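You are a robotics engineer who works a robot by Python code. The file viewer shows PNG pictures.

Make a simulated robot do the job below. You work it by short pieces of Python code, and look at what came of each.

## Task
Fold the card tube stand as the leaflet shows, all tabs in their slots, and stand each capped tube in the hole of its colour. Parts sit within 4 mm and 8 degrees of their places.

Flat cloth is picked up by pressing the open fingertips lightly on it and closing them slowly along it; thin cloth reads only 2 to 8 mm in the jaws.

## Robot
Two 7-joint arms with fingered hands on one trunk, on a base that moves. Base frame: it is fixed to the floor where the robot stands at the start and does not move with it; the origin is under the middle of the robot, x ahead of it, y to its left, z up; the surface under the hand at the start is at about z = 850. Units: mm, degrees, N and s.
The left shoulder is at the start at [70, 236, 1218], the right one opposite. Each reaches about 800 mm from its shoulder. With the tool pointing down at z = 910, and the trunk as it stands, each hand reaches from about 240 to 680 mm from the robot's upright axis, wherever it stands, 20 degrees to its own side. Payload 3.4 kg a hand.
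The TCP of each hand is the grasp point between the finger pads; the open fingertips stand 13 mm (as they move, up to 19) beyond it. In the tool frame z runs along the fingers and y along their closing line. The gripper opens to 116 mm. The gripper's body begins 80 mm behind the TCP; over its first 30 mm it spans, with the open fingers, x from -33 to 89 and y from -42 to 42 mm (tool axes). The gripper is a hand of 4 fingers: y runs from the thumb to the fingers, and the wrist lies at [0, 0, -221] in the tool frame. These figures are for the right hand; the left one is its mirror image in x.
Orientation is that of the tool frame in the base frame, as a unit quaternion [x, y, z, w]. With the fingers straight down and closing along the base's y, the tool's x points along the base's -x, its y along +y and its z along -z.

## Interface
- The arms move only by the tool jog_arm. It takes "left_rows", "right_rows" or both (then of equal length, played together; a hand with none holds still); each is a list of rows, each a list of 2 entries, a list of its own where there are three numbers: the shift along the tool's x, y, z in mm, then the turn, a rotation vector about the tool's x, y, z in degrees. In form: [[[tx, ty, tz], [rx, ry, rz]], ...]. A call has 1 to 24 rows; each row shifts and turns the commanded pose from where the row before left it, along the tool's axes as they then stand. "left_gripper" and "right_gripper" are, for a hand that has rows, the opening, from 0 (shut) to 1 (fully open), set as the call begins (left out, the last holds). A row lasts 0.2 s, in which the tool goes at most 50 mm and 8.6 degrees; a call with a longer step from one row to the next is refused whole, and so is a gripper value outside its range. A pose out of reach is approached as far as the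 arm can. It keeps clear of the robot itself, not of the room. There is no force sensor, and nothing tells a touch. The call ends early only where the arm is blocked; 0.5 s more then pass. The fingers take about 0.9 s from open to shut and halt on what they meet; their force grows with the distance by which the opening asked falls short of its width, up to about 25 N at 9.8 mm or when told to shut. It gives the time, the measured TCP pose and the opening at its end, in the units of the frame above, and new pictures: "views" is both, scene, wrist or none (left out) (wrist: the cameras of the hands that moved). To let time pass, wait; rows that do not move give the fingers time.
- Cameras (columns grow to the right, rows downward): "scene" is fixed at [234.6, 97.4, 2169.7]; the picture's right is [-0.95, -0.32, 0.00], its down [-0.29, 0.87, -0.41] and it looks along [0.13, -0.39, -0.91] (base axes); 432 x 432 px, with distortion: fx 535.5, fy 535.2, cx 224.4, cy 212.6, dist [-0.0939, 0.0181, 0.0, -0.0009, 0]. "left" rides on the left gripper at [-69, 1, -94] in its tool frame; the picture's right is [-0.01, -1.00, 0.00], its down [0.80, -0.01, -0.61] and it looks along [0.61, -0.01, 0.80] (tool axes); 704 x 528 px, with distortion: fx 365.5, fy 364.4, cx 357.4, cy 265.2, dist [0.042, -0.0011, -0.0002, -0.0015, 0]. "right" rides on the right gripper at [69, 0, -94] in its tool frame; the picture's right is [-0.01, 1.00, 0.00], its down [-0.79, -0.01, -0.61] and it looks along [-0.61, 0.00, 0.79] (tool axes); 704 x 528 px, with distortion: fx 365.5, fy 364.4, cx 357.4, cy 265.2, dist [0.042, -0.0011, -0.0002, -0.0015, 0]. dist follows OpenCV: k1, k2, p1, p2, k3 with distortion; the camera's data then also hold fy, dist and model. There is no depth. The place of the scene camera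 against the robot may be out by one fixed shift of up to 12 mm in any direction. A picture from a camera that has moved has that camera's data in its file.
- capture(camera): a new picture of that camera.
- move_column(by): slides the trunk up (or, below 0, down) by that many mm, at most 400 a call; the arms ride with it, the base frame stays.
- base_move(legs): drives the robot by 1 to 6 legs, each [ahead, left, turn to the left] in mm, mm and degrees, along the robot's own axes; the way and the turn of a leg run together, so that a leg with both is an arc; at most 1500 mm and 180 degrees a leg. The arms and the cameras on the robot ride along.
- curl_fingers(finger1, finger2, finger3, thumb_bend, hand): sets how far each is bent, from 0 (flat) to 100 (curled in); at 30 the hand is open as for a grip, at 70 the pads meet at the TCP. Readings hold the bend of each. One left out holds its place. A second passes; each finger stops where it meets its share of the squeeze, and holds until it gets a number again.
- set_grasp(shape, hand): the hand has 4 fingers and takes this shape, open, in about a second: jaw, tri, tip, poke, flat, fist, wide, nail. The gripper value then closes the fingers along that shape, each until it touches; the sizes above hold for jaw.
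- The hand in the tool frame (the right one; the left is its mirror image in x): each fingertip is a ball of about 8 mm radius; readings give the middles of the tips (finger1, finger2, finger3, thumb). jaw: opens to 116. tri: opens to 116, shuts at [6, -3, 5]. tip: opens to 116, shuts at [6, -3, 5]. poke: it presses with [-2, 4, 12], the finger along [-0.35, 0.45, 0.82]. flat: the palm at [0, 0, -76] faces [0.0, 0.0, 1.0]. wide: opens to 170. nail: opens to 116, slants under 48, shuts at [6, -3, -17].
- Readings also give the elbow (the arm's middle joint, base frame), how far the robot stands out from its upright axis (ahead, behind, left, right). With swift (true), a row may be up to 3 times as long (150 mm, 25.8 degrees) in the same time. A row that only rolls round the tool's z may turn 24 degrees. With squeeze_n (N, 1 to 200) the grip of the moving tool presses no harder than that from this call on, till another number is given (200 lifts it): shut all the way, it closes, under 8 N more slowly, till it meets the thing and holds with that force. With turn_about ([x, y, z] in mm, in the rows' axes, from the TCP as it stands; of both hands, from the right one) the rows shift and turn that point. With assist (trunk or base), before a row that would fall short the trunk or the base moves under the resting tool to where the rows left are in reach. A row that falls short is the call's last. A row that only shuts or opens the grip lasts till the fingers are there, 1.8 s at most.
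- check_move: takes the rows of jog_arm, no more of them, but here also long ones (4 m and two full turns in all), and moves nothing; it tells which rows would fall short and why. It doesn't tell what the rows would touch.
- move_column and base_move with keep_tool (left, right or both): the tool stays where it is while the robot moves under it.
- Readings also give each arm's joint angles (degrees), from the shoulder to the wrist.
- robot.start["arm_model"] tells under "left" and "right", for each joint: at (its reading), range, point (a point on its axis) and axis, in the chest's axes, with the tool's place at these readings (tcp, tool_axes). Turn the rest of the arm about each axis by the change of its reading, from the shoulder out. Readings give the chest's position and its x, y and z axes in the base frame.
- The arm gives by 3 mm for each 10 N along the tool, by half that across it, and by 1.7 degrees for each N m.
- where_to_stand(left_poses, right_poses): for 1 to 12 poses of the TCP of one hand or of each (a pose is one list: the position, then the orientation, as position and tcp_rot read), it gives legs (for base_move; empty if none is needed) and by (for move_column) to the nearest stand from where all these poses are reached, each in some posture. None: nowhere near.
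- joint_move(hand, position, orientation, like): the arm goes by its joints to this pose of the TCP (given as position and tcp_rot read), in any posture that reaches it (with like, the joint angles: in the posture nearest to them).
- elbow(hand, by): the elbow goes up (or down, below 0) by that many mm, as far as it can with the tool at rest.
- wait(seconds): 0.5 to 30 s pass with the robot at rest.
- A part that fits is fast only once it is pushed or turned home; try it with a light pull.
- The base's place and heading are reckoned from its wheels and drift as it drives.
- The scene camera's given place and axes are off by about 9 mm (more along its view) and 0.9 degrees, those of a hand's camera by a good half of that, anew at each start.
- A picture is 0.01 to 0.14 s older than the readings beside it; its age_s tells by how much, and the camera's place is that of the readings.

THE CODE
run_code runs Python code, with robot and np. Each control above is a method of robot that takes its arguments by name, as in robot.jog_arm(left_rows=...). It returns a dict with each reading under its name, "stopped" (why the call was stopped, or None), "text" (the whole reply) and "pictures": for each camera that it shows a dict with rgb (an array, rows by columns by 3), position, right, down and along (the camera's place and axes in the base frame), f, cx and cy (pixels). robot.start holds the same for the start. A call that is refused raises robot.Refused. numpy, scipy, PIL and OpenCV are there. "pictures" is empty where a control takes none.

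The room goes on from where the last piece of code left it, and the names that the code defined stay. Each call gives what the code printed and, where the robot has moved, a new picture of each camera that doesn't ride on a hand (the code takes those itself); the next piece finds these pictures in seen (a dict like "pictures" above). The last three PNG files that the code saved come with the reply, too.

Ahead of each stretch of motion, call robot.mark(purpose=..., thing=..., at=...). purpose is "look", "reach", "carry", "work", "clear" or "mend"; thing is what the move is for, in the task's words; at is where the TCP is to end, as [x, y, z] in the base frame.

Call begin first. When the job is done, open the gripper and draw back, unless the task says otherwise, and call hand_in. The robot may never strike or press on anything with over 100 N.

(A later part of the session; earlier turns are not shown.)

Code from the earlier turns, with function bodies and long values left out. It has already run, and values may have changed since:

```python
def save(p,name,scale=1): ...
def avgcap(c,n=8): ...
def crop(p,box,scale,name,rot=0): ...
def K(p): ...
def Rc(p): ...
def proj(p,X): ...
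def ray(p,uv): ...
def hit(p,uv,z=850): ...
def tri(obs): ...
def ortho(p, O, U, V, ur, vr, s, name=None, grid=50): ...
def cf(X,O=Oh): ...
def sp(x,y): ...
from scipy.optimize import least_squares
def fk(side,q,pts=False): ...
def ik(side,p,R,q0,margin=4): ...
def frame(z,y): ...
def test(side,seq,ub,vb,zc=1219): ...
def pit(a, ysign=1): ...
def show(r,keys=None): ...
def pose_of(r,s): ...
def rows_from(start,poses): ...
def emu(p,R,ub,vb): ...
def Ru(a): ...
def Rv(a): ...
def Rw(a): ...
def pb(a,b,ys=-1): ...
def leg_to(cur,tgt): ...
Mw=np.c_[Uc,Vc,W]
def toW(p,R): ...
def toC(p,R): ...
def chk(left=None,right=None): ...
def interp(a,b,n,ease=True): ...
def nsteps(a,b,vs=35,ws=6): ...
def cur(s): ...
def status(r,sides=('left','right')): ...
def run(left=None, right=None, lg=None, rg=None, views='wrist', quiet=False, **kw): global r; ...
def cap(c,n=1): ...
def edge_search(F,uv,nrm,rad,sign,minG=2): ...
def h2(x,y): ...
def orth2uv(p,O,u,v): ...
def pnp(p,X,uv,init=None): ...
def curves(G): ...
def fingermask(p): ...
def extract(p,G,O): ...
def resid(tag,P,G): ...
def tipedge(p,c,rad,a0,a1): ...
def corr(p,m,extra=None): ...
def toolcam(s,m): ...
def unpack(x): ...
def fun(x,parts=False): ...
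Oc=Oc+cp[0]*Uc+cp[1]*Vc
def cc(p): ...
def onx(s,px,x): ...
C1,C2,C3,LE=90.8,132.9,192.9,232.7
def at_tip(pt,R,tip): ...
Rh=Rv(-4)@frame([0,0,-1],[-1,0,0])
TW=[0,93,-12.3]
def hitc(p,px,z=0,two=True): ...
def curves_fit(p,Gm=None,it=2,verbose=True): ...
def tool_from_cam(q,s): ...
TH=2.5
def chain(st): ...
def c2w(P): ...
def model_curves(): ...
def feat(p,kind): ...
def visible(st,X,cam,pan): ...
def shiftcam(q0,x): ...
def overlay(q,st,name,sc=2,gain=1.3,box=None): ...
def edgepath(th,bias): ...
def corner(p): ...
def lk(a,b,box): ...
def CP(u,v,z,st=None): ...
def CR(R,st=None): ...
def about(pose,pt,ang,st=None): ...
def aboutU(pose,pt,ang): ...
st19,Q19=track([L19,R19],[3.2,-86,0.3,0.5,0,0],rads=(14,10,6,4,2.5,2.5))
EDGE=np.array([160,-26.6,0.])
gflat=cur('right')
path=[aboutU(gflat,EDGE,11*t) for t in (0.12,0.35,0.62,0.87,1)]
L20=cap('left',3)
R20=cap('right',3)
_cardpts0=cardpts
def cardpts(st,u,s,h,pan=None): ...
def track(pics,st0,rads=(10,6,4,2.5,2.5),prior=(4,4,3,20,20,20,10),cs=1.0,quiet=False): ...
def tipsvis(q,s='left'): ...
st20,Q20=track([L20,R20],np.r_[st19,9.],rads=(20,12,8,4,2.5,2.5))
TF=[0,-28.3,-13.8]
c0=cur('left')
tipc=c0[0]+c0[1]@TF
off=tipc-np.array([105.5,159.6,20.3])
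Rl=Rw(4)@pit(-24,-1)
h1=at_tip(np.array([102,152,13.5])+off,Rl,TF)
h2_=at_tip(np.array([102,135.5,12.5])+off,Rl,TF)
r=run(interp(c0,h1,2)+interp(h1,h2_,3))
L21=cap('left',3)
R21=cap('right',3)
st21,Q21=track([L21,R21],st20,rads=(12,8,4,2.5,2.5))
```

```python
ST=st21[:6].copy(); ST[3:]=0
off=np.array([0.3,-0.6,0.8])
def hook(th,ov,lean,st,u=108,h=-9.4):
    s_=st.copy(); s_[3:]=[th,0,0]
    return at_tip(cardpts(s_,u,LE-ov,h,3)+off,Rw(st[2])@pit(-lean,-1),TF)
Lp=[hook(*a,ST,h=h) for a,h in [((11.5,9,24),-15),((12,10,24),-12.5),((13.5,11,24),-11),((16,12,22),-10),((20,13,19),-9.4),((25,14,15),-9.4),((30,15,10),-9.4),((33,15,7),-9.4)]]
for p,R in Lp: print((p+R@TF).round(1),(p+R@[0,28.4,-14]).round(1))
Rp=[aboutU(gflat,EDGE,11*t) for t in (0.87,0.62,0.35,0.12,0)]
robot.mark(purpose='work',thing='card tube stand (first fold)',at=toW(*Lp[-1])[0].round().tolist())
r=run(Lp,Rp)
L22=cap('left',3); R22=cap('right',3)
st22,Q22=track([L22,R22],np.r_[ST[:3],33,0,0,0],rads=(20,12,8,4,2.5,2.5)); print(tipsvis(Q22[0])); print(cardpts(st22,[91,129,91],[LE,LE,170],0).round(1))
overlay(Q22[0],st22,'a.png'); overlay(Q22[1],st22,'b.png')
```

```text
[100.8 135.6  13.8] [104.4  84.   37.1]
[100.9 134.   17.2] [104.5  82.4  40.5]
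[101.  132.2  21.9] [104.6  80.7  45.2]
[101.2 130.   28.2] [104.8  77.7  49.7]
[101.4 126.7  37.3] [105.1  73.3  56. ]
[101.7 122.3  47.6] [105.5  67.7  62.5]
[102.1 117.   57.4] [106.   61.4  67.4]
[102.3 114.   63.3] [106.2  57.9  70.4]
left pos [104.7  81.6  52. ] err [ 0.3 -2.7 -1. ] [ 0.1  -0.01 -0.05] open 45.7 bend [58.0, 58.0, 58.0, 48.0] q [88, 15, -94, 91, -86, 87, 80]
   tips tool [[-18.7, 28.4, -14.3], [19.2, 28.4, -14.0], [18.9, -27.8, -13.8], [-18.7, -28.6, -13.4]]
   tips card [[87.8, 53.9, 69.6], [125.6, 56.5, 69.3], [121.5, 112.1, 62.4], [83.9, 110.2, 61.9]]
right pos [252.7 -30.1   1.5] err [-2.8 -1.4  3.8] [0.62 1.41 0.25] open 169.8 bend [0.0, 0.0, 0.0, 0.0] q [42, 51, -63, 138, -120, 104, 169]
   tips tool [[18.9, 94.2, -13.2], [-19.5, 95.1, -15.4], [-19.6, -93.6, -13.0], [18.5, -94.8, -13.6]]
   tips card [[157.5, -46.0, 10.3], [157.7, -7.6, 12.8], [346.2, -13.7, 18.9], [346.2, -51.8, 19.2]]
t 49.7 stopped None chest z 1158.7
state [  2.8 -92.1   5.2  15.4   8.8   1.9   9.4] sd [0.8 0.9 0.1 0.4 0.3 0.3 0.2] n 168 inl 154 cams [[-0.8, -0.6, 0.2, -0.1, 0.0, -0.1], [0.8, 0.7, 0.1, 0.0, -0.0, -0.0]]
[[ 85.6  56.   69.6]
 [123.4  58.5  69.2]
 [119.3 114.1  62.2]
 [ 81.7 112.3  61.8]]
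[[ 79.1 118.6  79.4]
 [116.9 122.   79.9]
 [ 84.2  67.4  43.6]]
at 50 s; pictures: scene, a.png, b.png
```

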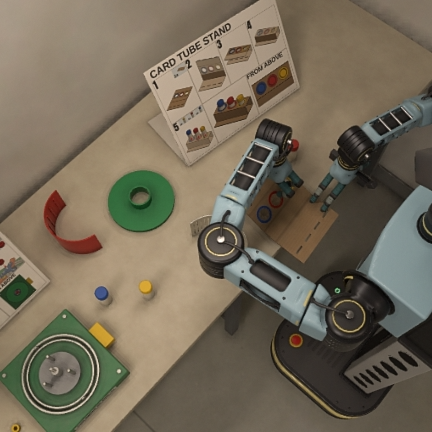

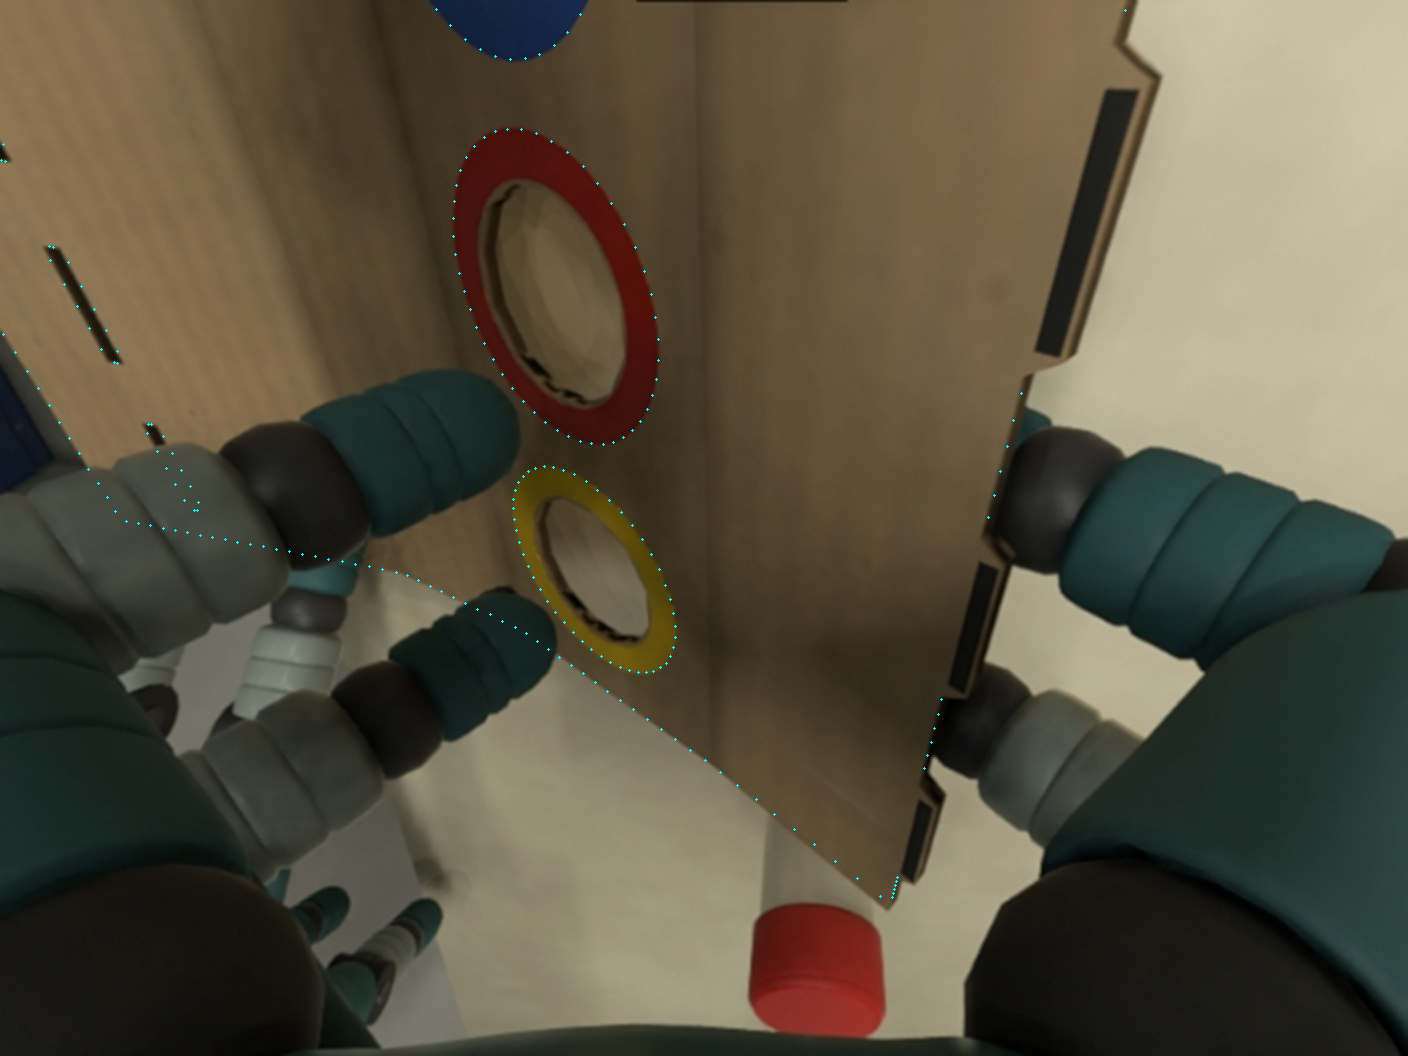

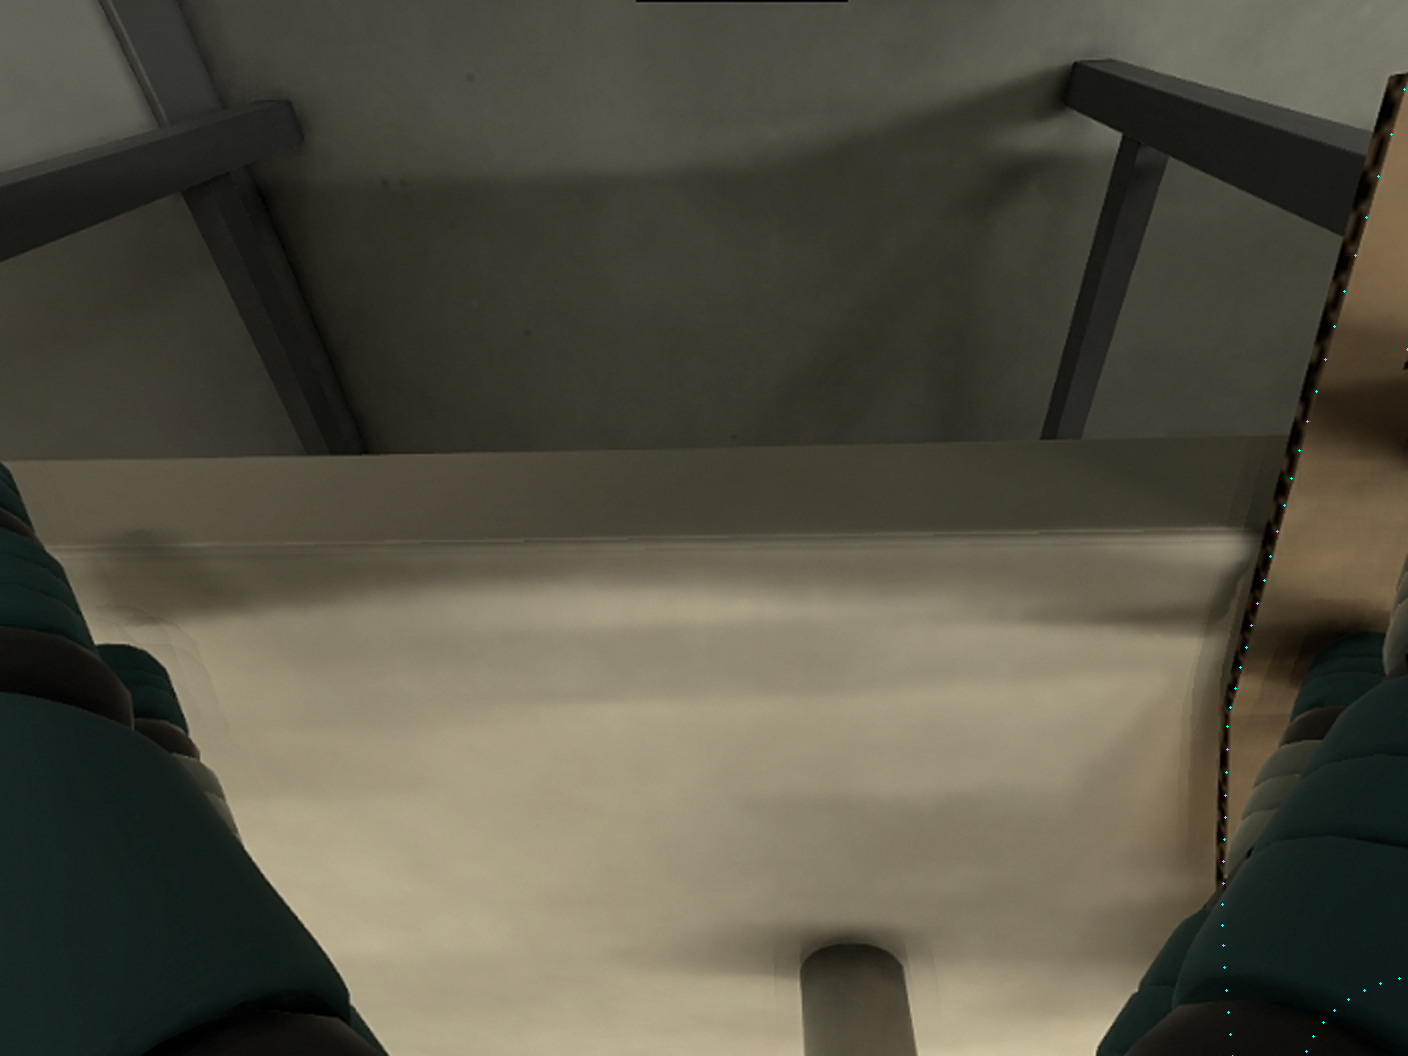

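```python
gl=cur('left'); gr=cur('right')
ts=[0.06,0.2,0.4,0.6,0.8,0.94,1]
Lp=[(gl[0]+np.array([0,45*t,-4*min(1,2*t)]),gl[1]) for t in ts]
Rp=[(gr[0]+np.array([0,46*t,-2.0]),gr[1]) for t in ts]
robot.mark(purpose='carry',thing='card tube stand (back onto the table)',at=toW(*Rp[-1])[0].round().tolist())
r=run(Lp,Rp)
L23=cap('left',3); R23=cap('right',3)
st23,Q23=track([L23,R23],np.r_[2.8,-48,6,24,12,3,0],rads=(20,12,8,4,2.5,2.5),prior=(4,8,4,20,20,20,3)); print(tipsvis(Q23[0]),tipsvis(Q23[1],'right')[:2]); print(cardpts(st23,[91,129,91],[LE,LE,170],0).round(1))
overlay(Q23[0],st23,'a.png'); overlay(Q23[1],st23,'b.png')
```

```text
left pos [104.2 127.9  46.5] err [-0.2 -1.4 -2.5] [-0.1   0.11 -0.06] open 46.2 bend [58.0, 58.0, 58.0, 48.0] q [87, 11, -93, 78, -86, 88, 71]
   tips tool [[-18.7, 28.4, -14.3], [19.2, 28.4, -14.0], [18.9, -27.8, -13.8], [-18.7, -28.6, -13.4]]
   tips card [[87.4, 100.2, 64.2], [125.2, 102.8, 63.9], [121.1, 158.4, 56.7], [83.5, 156.5, 56.3]]
right pos [251.8  14.5  -1.6] err [-3.8 -2.7  2.7] [0.23 1.57 0.6 ] open 169.9 bend [0.0, 0.0, 0.0, 0.0] q [44, 48, -62, 129, -119, 104, 162]
   tips tool [[19.1, 95.6, -15.2], [-19.5, 95.1, -15.4], [-19.6, -93.6, -13.0], [18.5, -94.8, -13.6]]
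   tips card [[155.2, -2.1, 9.5], [156.7, 36.5, 9.8], [345.2, 31.6, 15.4], [345.4, -6.5, 15.9]]
t 51.7 stopped None chest z 1158.7
state [  4.  -59.    5.2  21.5   9.    2.4  -0.2] sd [0.8 0.9 0.1 0.4 0.3 0.3 0.2] n 137 inl 128 cams [[-0.4, -0.0, 0.4, -0.1, 0.1, -0.1], [0.4, 0.2, -0.1, 0.0, -0.0, 0.0]]
[[ 87.  100.8  65.2]
 [124.9 103.3  64.7]
 [120.8 158.9  57.6]
 [ 83.2 157.2  57.3]] [[155.6  -1.    9.6]
 [157.1  37.5  10. ]]
[[ 81.1 156.3  68.2]
 [118.9 159.7  68.2]
 [ 85.9 103.2  35.1]]
at 52 s; pictures: scene, a.png, b.png
```

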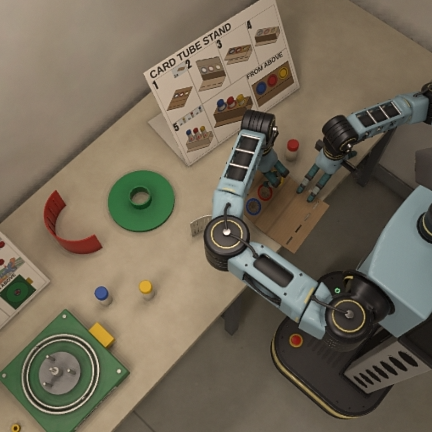

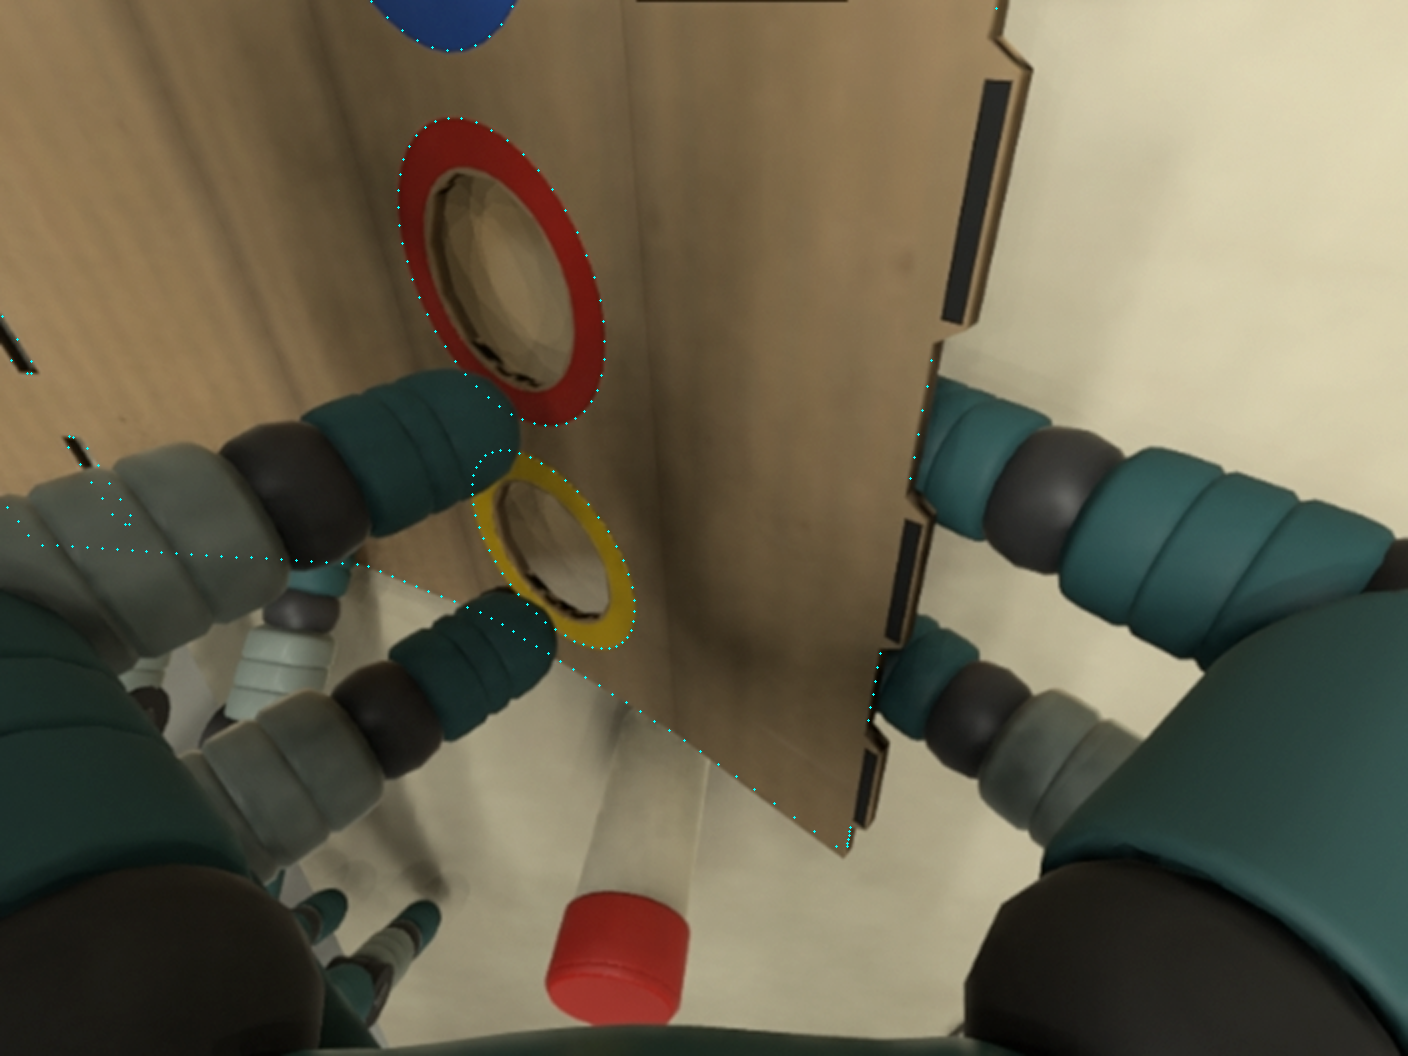

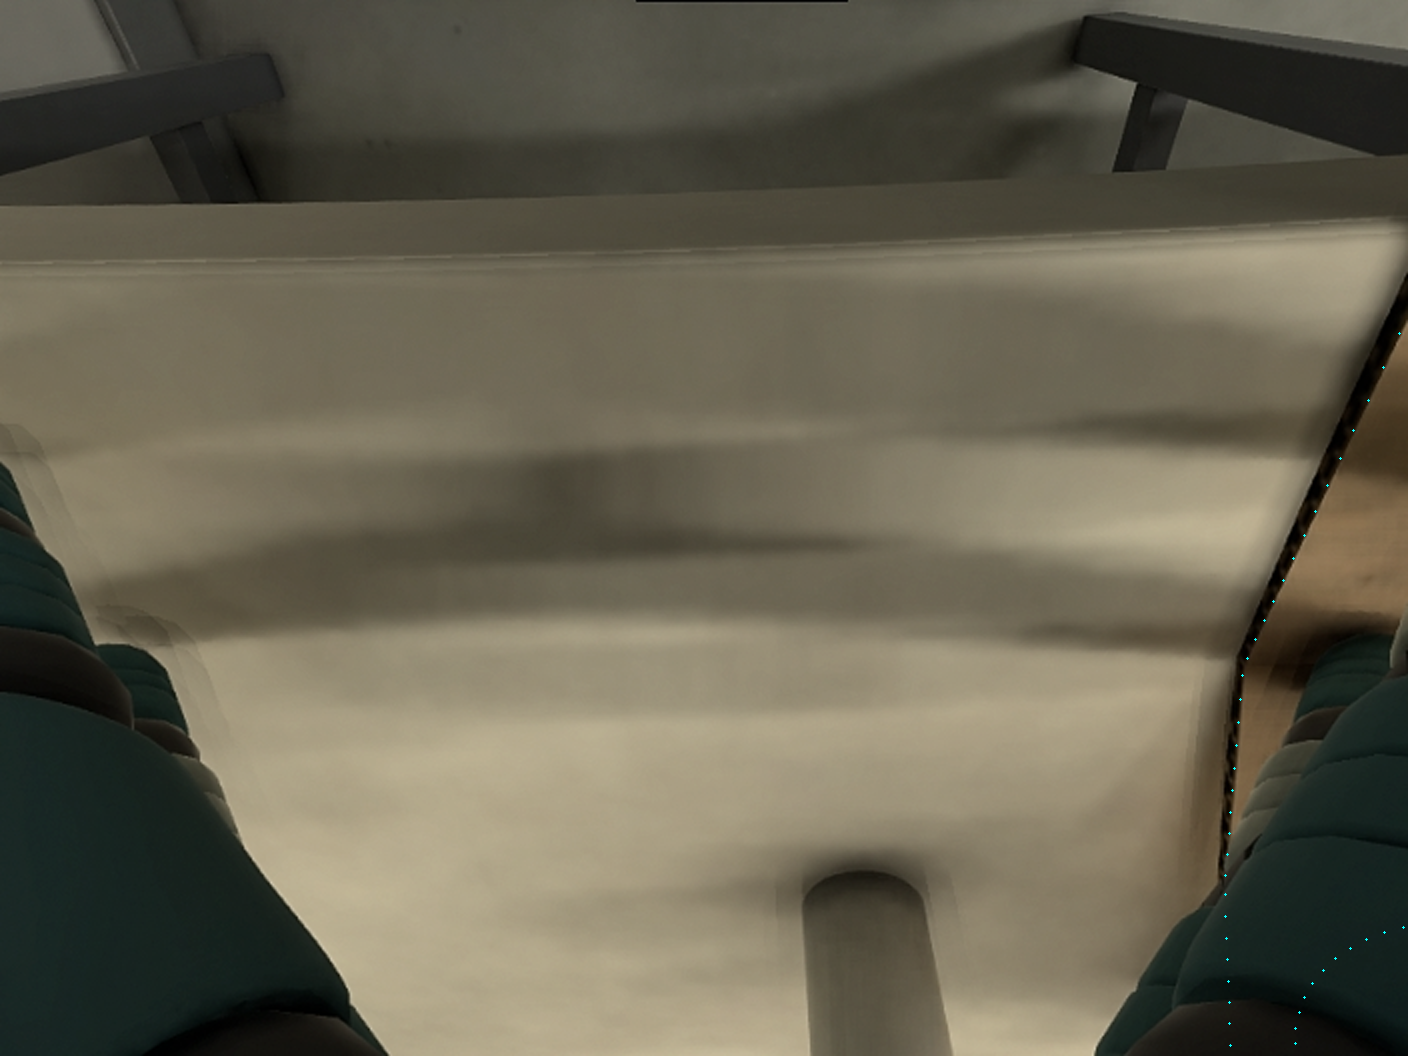

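```python
gl=cur('left'); gr=cur('right')
Lp=[(gl[0]+np.array([0,47*t-10*min(1,2*t),-2*min(1,2*t)]),gl[1]) for t in ts]
Rp=[(gr[0]+np.array([0,47*t,0.5]),gr[1]) for t in ts]
robot.mark(purpose='carry',thing='card tube stand (back onto the table)',at=toW(*Rp[-1])[0].round().tolist())
r=run(Lp,Rp)
L24=cap('left',3); R24=cap('right',3)
st24,Q24=track([L24,R24],np.r_[4,-13,5.5,23,9,2.4],rads=(20,12,8,4,2.5,2.5),prior=(4,8,4,20,20,20)); print(tipsvis(Q24[0]),tipsvis(Q24[1],'right')[:2]); print(cardpts(st24,[91,129,91],[LE,LE,170],0).round(1))
def incard(P,st):
    d=np.array(P)[...,:2]-[85+st[0],60+st[1]]; y=np.radians(st[2]); return np.stack([85+d[...,0]*np.cos(y)+d[...,1]*np.sin(y),60-d[...,0]*np.sin(y)+d[...,1]*np.cos(y),np.array(P)[...,2]],-1).round(1)
print(incard(tipsvis(Q24[1],'right')[:2],st24))
overlay(Q24[0],st24,'a.png'); overlay(Q24[1],st24,'b.png')
```

```text
left pos [104.6 164.5  46.6] err [ 0.3 -1.8 -0.4] [-0.1   0.11 -0.06] open 46.2 bend [58.0, 58.0, 58.0, 48.0] q [87, 6, -93, 66, -85, 89, 63]
   tips tool [[-18.7, 28.4, -14.3], [19.2, 28.4, -14.0], [18.9, -27.8, -13.8], [-18.7, -28.6, -13.4]]
   tips card [[87.8, 136.8, 64.3], [125.6, 139.4, 64.0], [121.5, 195.0, 56.8], [83.9, 193.2, 56.4]]
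right pos [253.1  61.8  -0.5] err [-2.5 -2.5  3.3] [0.2  1.68 0.82] open 169.3 bend [0.0, 0.0, 0.0, 0.0] q [48, 44, -61, 118, -118, 103, 156]
   tips tool [[19.6, 94.5, -12.6], [-19.1, 94.1, -12.6], [-19.6, -93.6, -13.0], [18.5, -94.8, -13.6]]
   tips card [[157.7, 44.3, 8.2], [159.0, 83.0, 8.3], [346.5, 79.2, 16.3], [346.8, 41.1, 16.9]]
t 53.8 stopped None chest z 1158.1
state [  7.5 -14.2   7.   22.9   9.3   2.3] sd [0.8 0.9 0.1 0.3 0.2 0.3] n 147 inl 144 cams [[-0.6, 0.4, -0.1, -0.0, 0.1, -0.1], [0.4, -0.4, -0.8, 0.1, -0.0, 0.1]]
[[ 86.3 138.5  64.5]
 [124.2 141.   64. ]
 [120.  196.6  57. ]
 [ 82.4 194.8  56.6]] [[158.2  45.7   9.1]
 [159.4  84.4   9.2]]
[[ 79.8 198.5  72.2]
 [117.5 203.1  72.2]
 [ 86.1 146.7  37.4]]
[[150.2  51.9   9.1]
 [156.1  90.2   9.2]]
at 54 s; pictures: scene, a.png, b.png
```

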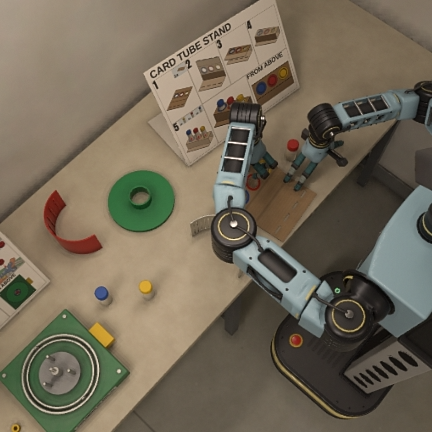

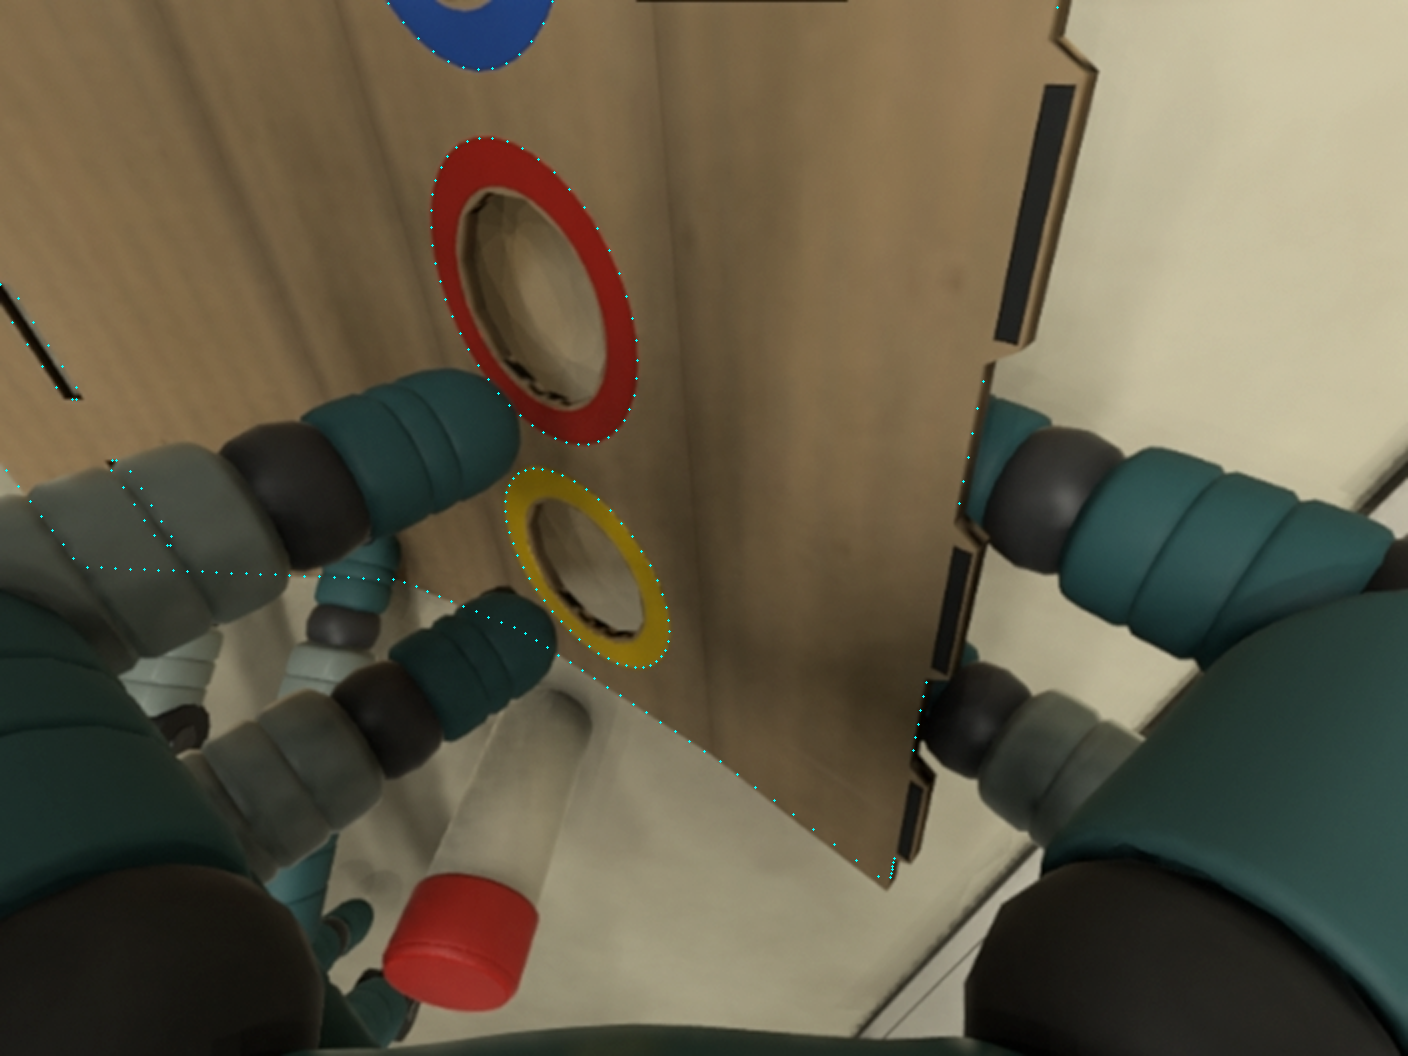

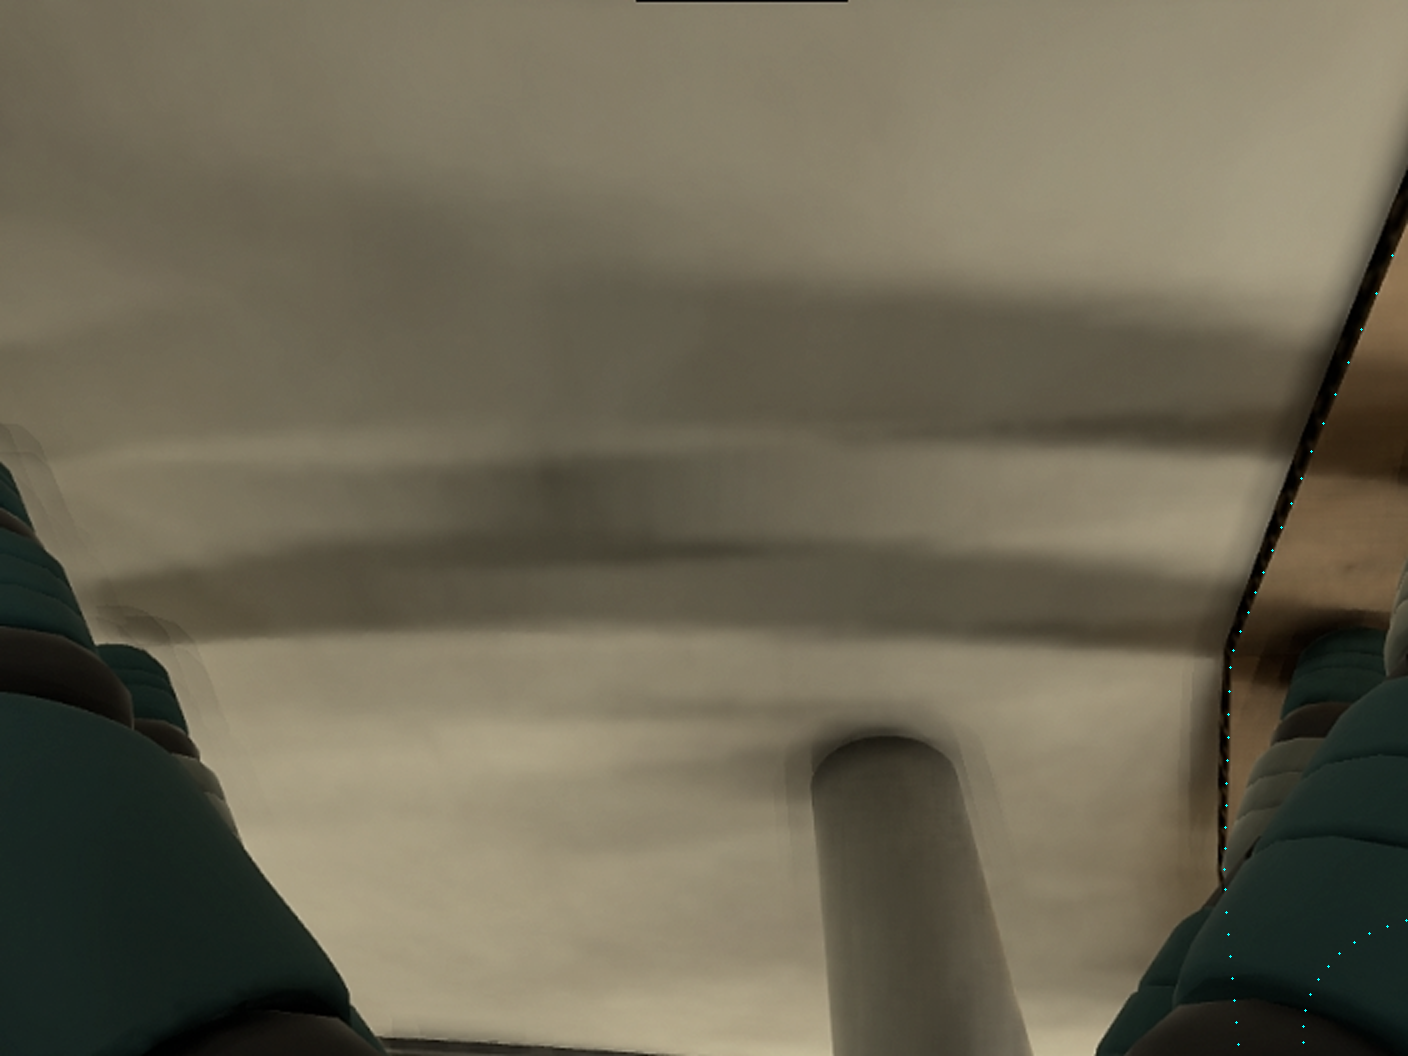

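```python
gr=cur('right'); tipR=gr[0]+gr[1]@TW; print(tipR)
RhB=Rw(6)@Rh
up1=(gr[0]+[0,0,8],gr[1]); up2=at_tip([165,54,36],RhB,TW)
robot.mark(purpose='mend',thing='card tube stand (hold the base clear of the crease)',at=toW(*at_tip([165,54,2],RhB,TW))[0].round().tolist())
r=run(None,[up1,(gr[0]+[0,0,20],gr[1]),at_tip(tipR+[1,-2,30],Rw(2)@Rh,TW),up2])
L25=cap('left',3); R25=cap('right',3)
save(L25,'a.png',2); save(R25,'b.png',2)
```

```text
[162.   67.7   2. ]
right pos [256.9  62.8  28.5] err [-1.3 -0.9 -1.7] [ 0.07  0.31 -0.18] open 169.6 bend [0.0, 0.0, 0.0, 0.0] q [53, 45, -61, 120, -114, 106, 150]
   tips tool [[18.4, 94.3, -13.7], [-19.1, 94.1, -12.6], [-19.6, -93.6, -13.0], [18.5, -94.8, -13.6]]
   tips card [[164.2, 34.9, 36.1], [160.7, 72.2, 35.0], [347.0, 91.7, 47.5], [352.0, 53.9, 48.1]]
t 55.1 stopped None chest z 1157.8
at 55 s; pictures: scene, a.png, b.png
```

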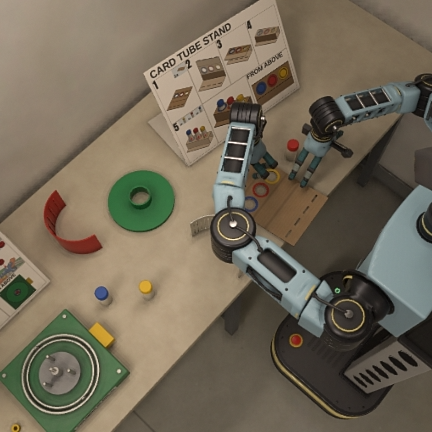

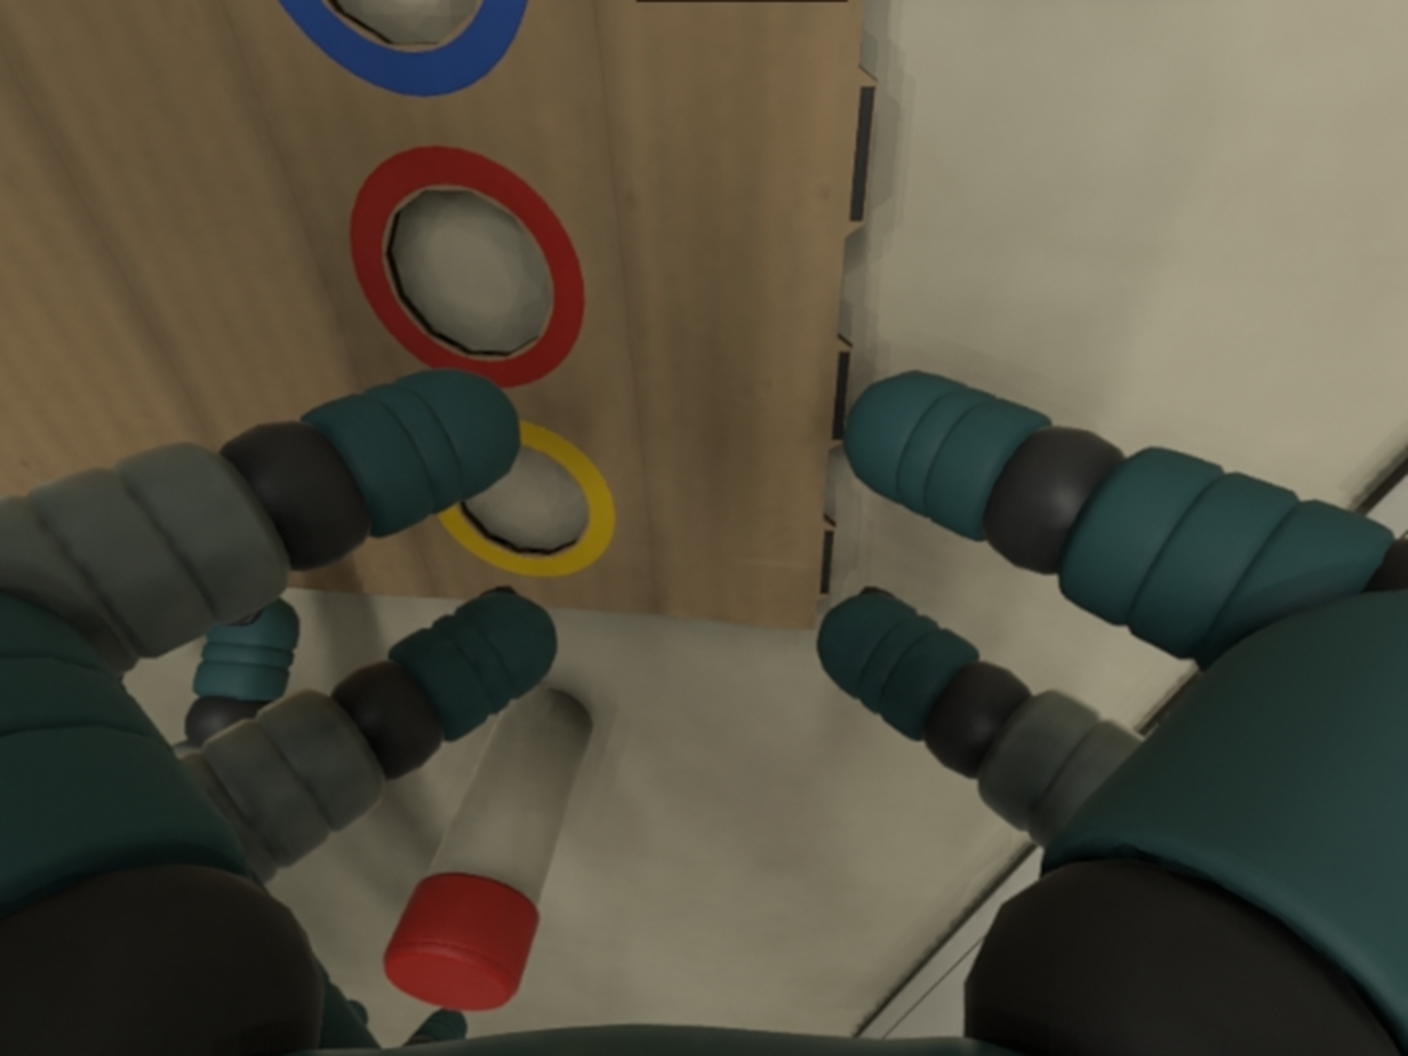

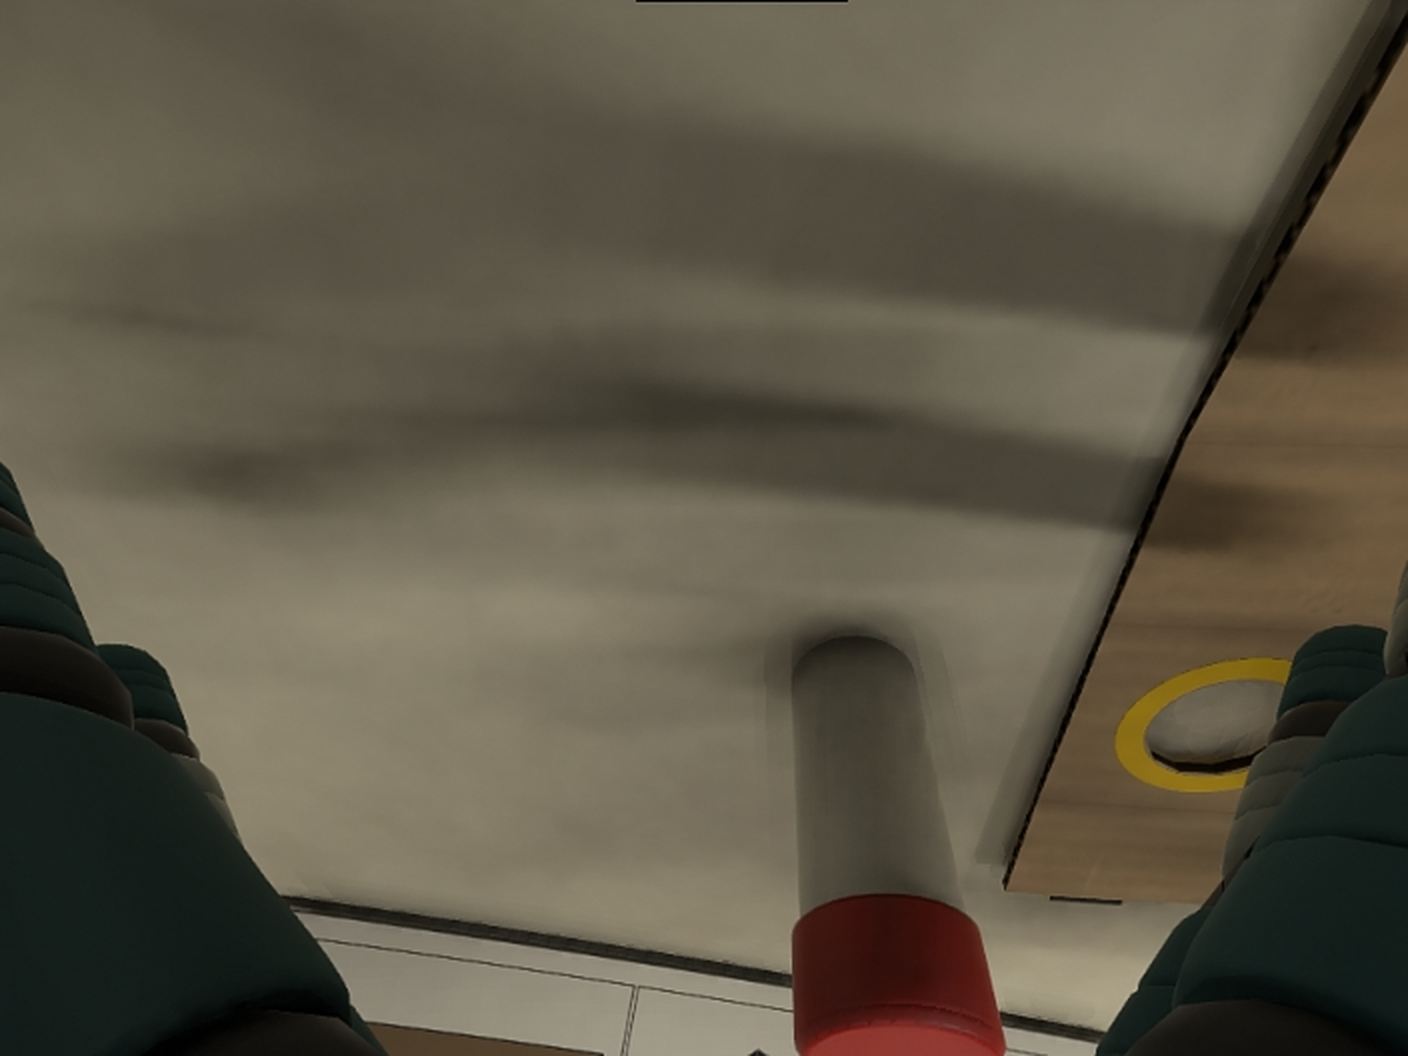

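```python
def cardpts(st,u,s,h,pan=None):
    if len(st)<=6: return _cardpts0(st,u,s,h,pan)
    P=_cardpts0(np.r_[0,0,0,st[3:6]],u,s,h,pan); piv=np.array([85,C1,0.]); P=(P-piv)@Ru(st[6]).T+piv
    if len(st)>7: P=P+[0,0,st[7]]
    c=np.array([85,60,0.]); return (P-c)@Rw(st[2]).T+c+[st[0],st[1],0]
print(hitc(R25,(1008,888),5),hitc(R25,(1188,436),2.5),hitc(L25,(815,628),5))
st25,Q25=track([L25,R25],np.r_[9,-40,6,10,3,1,-10],rads=(25,16,10,6,4,2.5,2.5),prior=(6,10,4,20,20,20,10)); print(tipsvis(Q25[0]),tipsvis(Q25[1],'right')[:2]); print(cardpts(st25,[0,170,0,170,0,170],[0,0,C1,C1,LE,LE],0).round(1))
overlay(Q25[0],st25,'a.png'); overlay(Q25[1],st25,'b.png')
```

```text
[165.6 197.7   5. ] [183.7  50.9   2.5] [169.5 196.1   5. ]
state [ 17.4 -46.1   6.1   8.5  -0.2   2.   -7. ] sd [0.8 0.8 0.1 0.3 0.3 0.3 0.2] n 216 inl 203 cams [[0.7, -1.1, 0.0, 0.0, 0.0, 0.1], [-1.0, 1.2, -0.8, -0.0, -0.1, -0.2]]
[[ 88.1 137.2  64.8]
 [125.9 139.9  64.4]
 [121.5 195.5  57.5]
 [ 84.  193.6  57.1]] [[165.4  36.3  34.8]
 [161.9  73.7  33.7]]
[[ 24.2 -54.1  12.3]
 [193.2 -35.9  12.3]
 [ 14.5  35.5   1.2]
 [183.6  53.7   1.2]
 [ -0.6 176.5   6. ]
 [168.4 194.7   6. ]]
at 55 s; pictures: a.png, b.png
```

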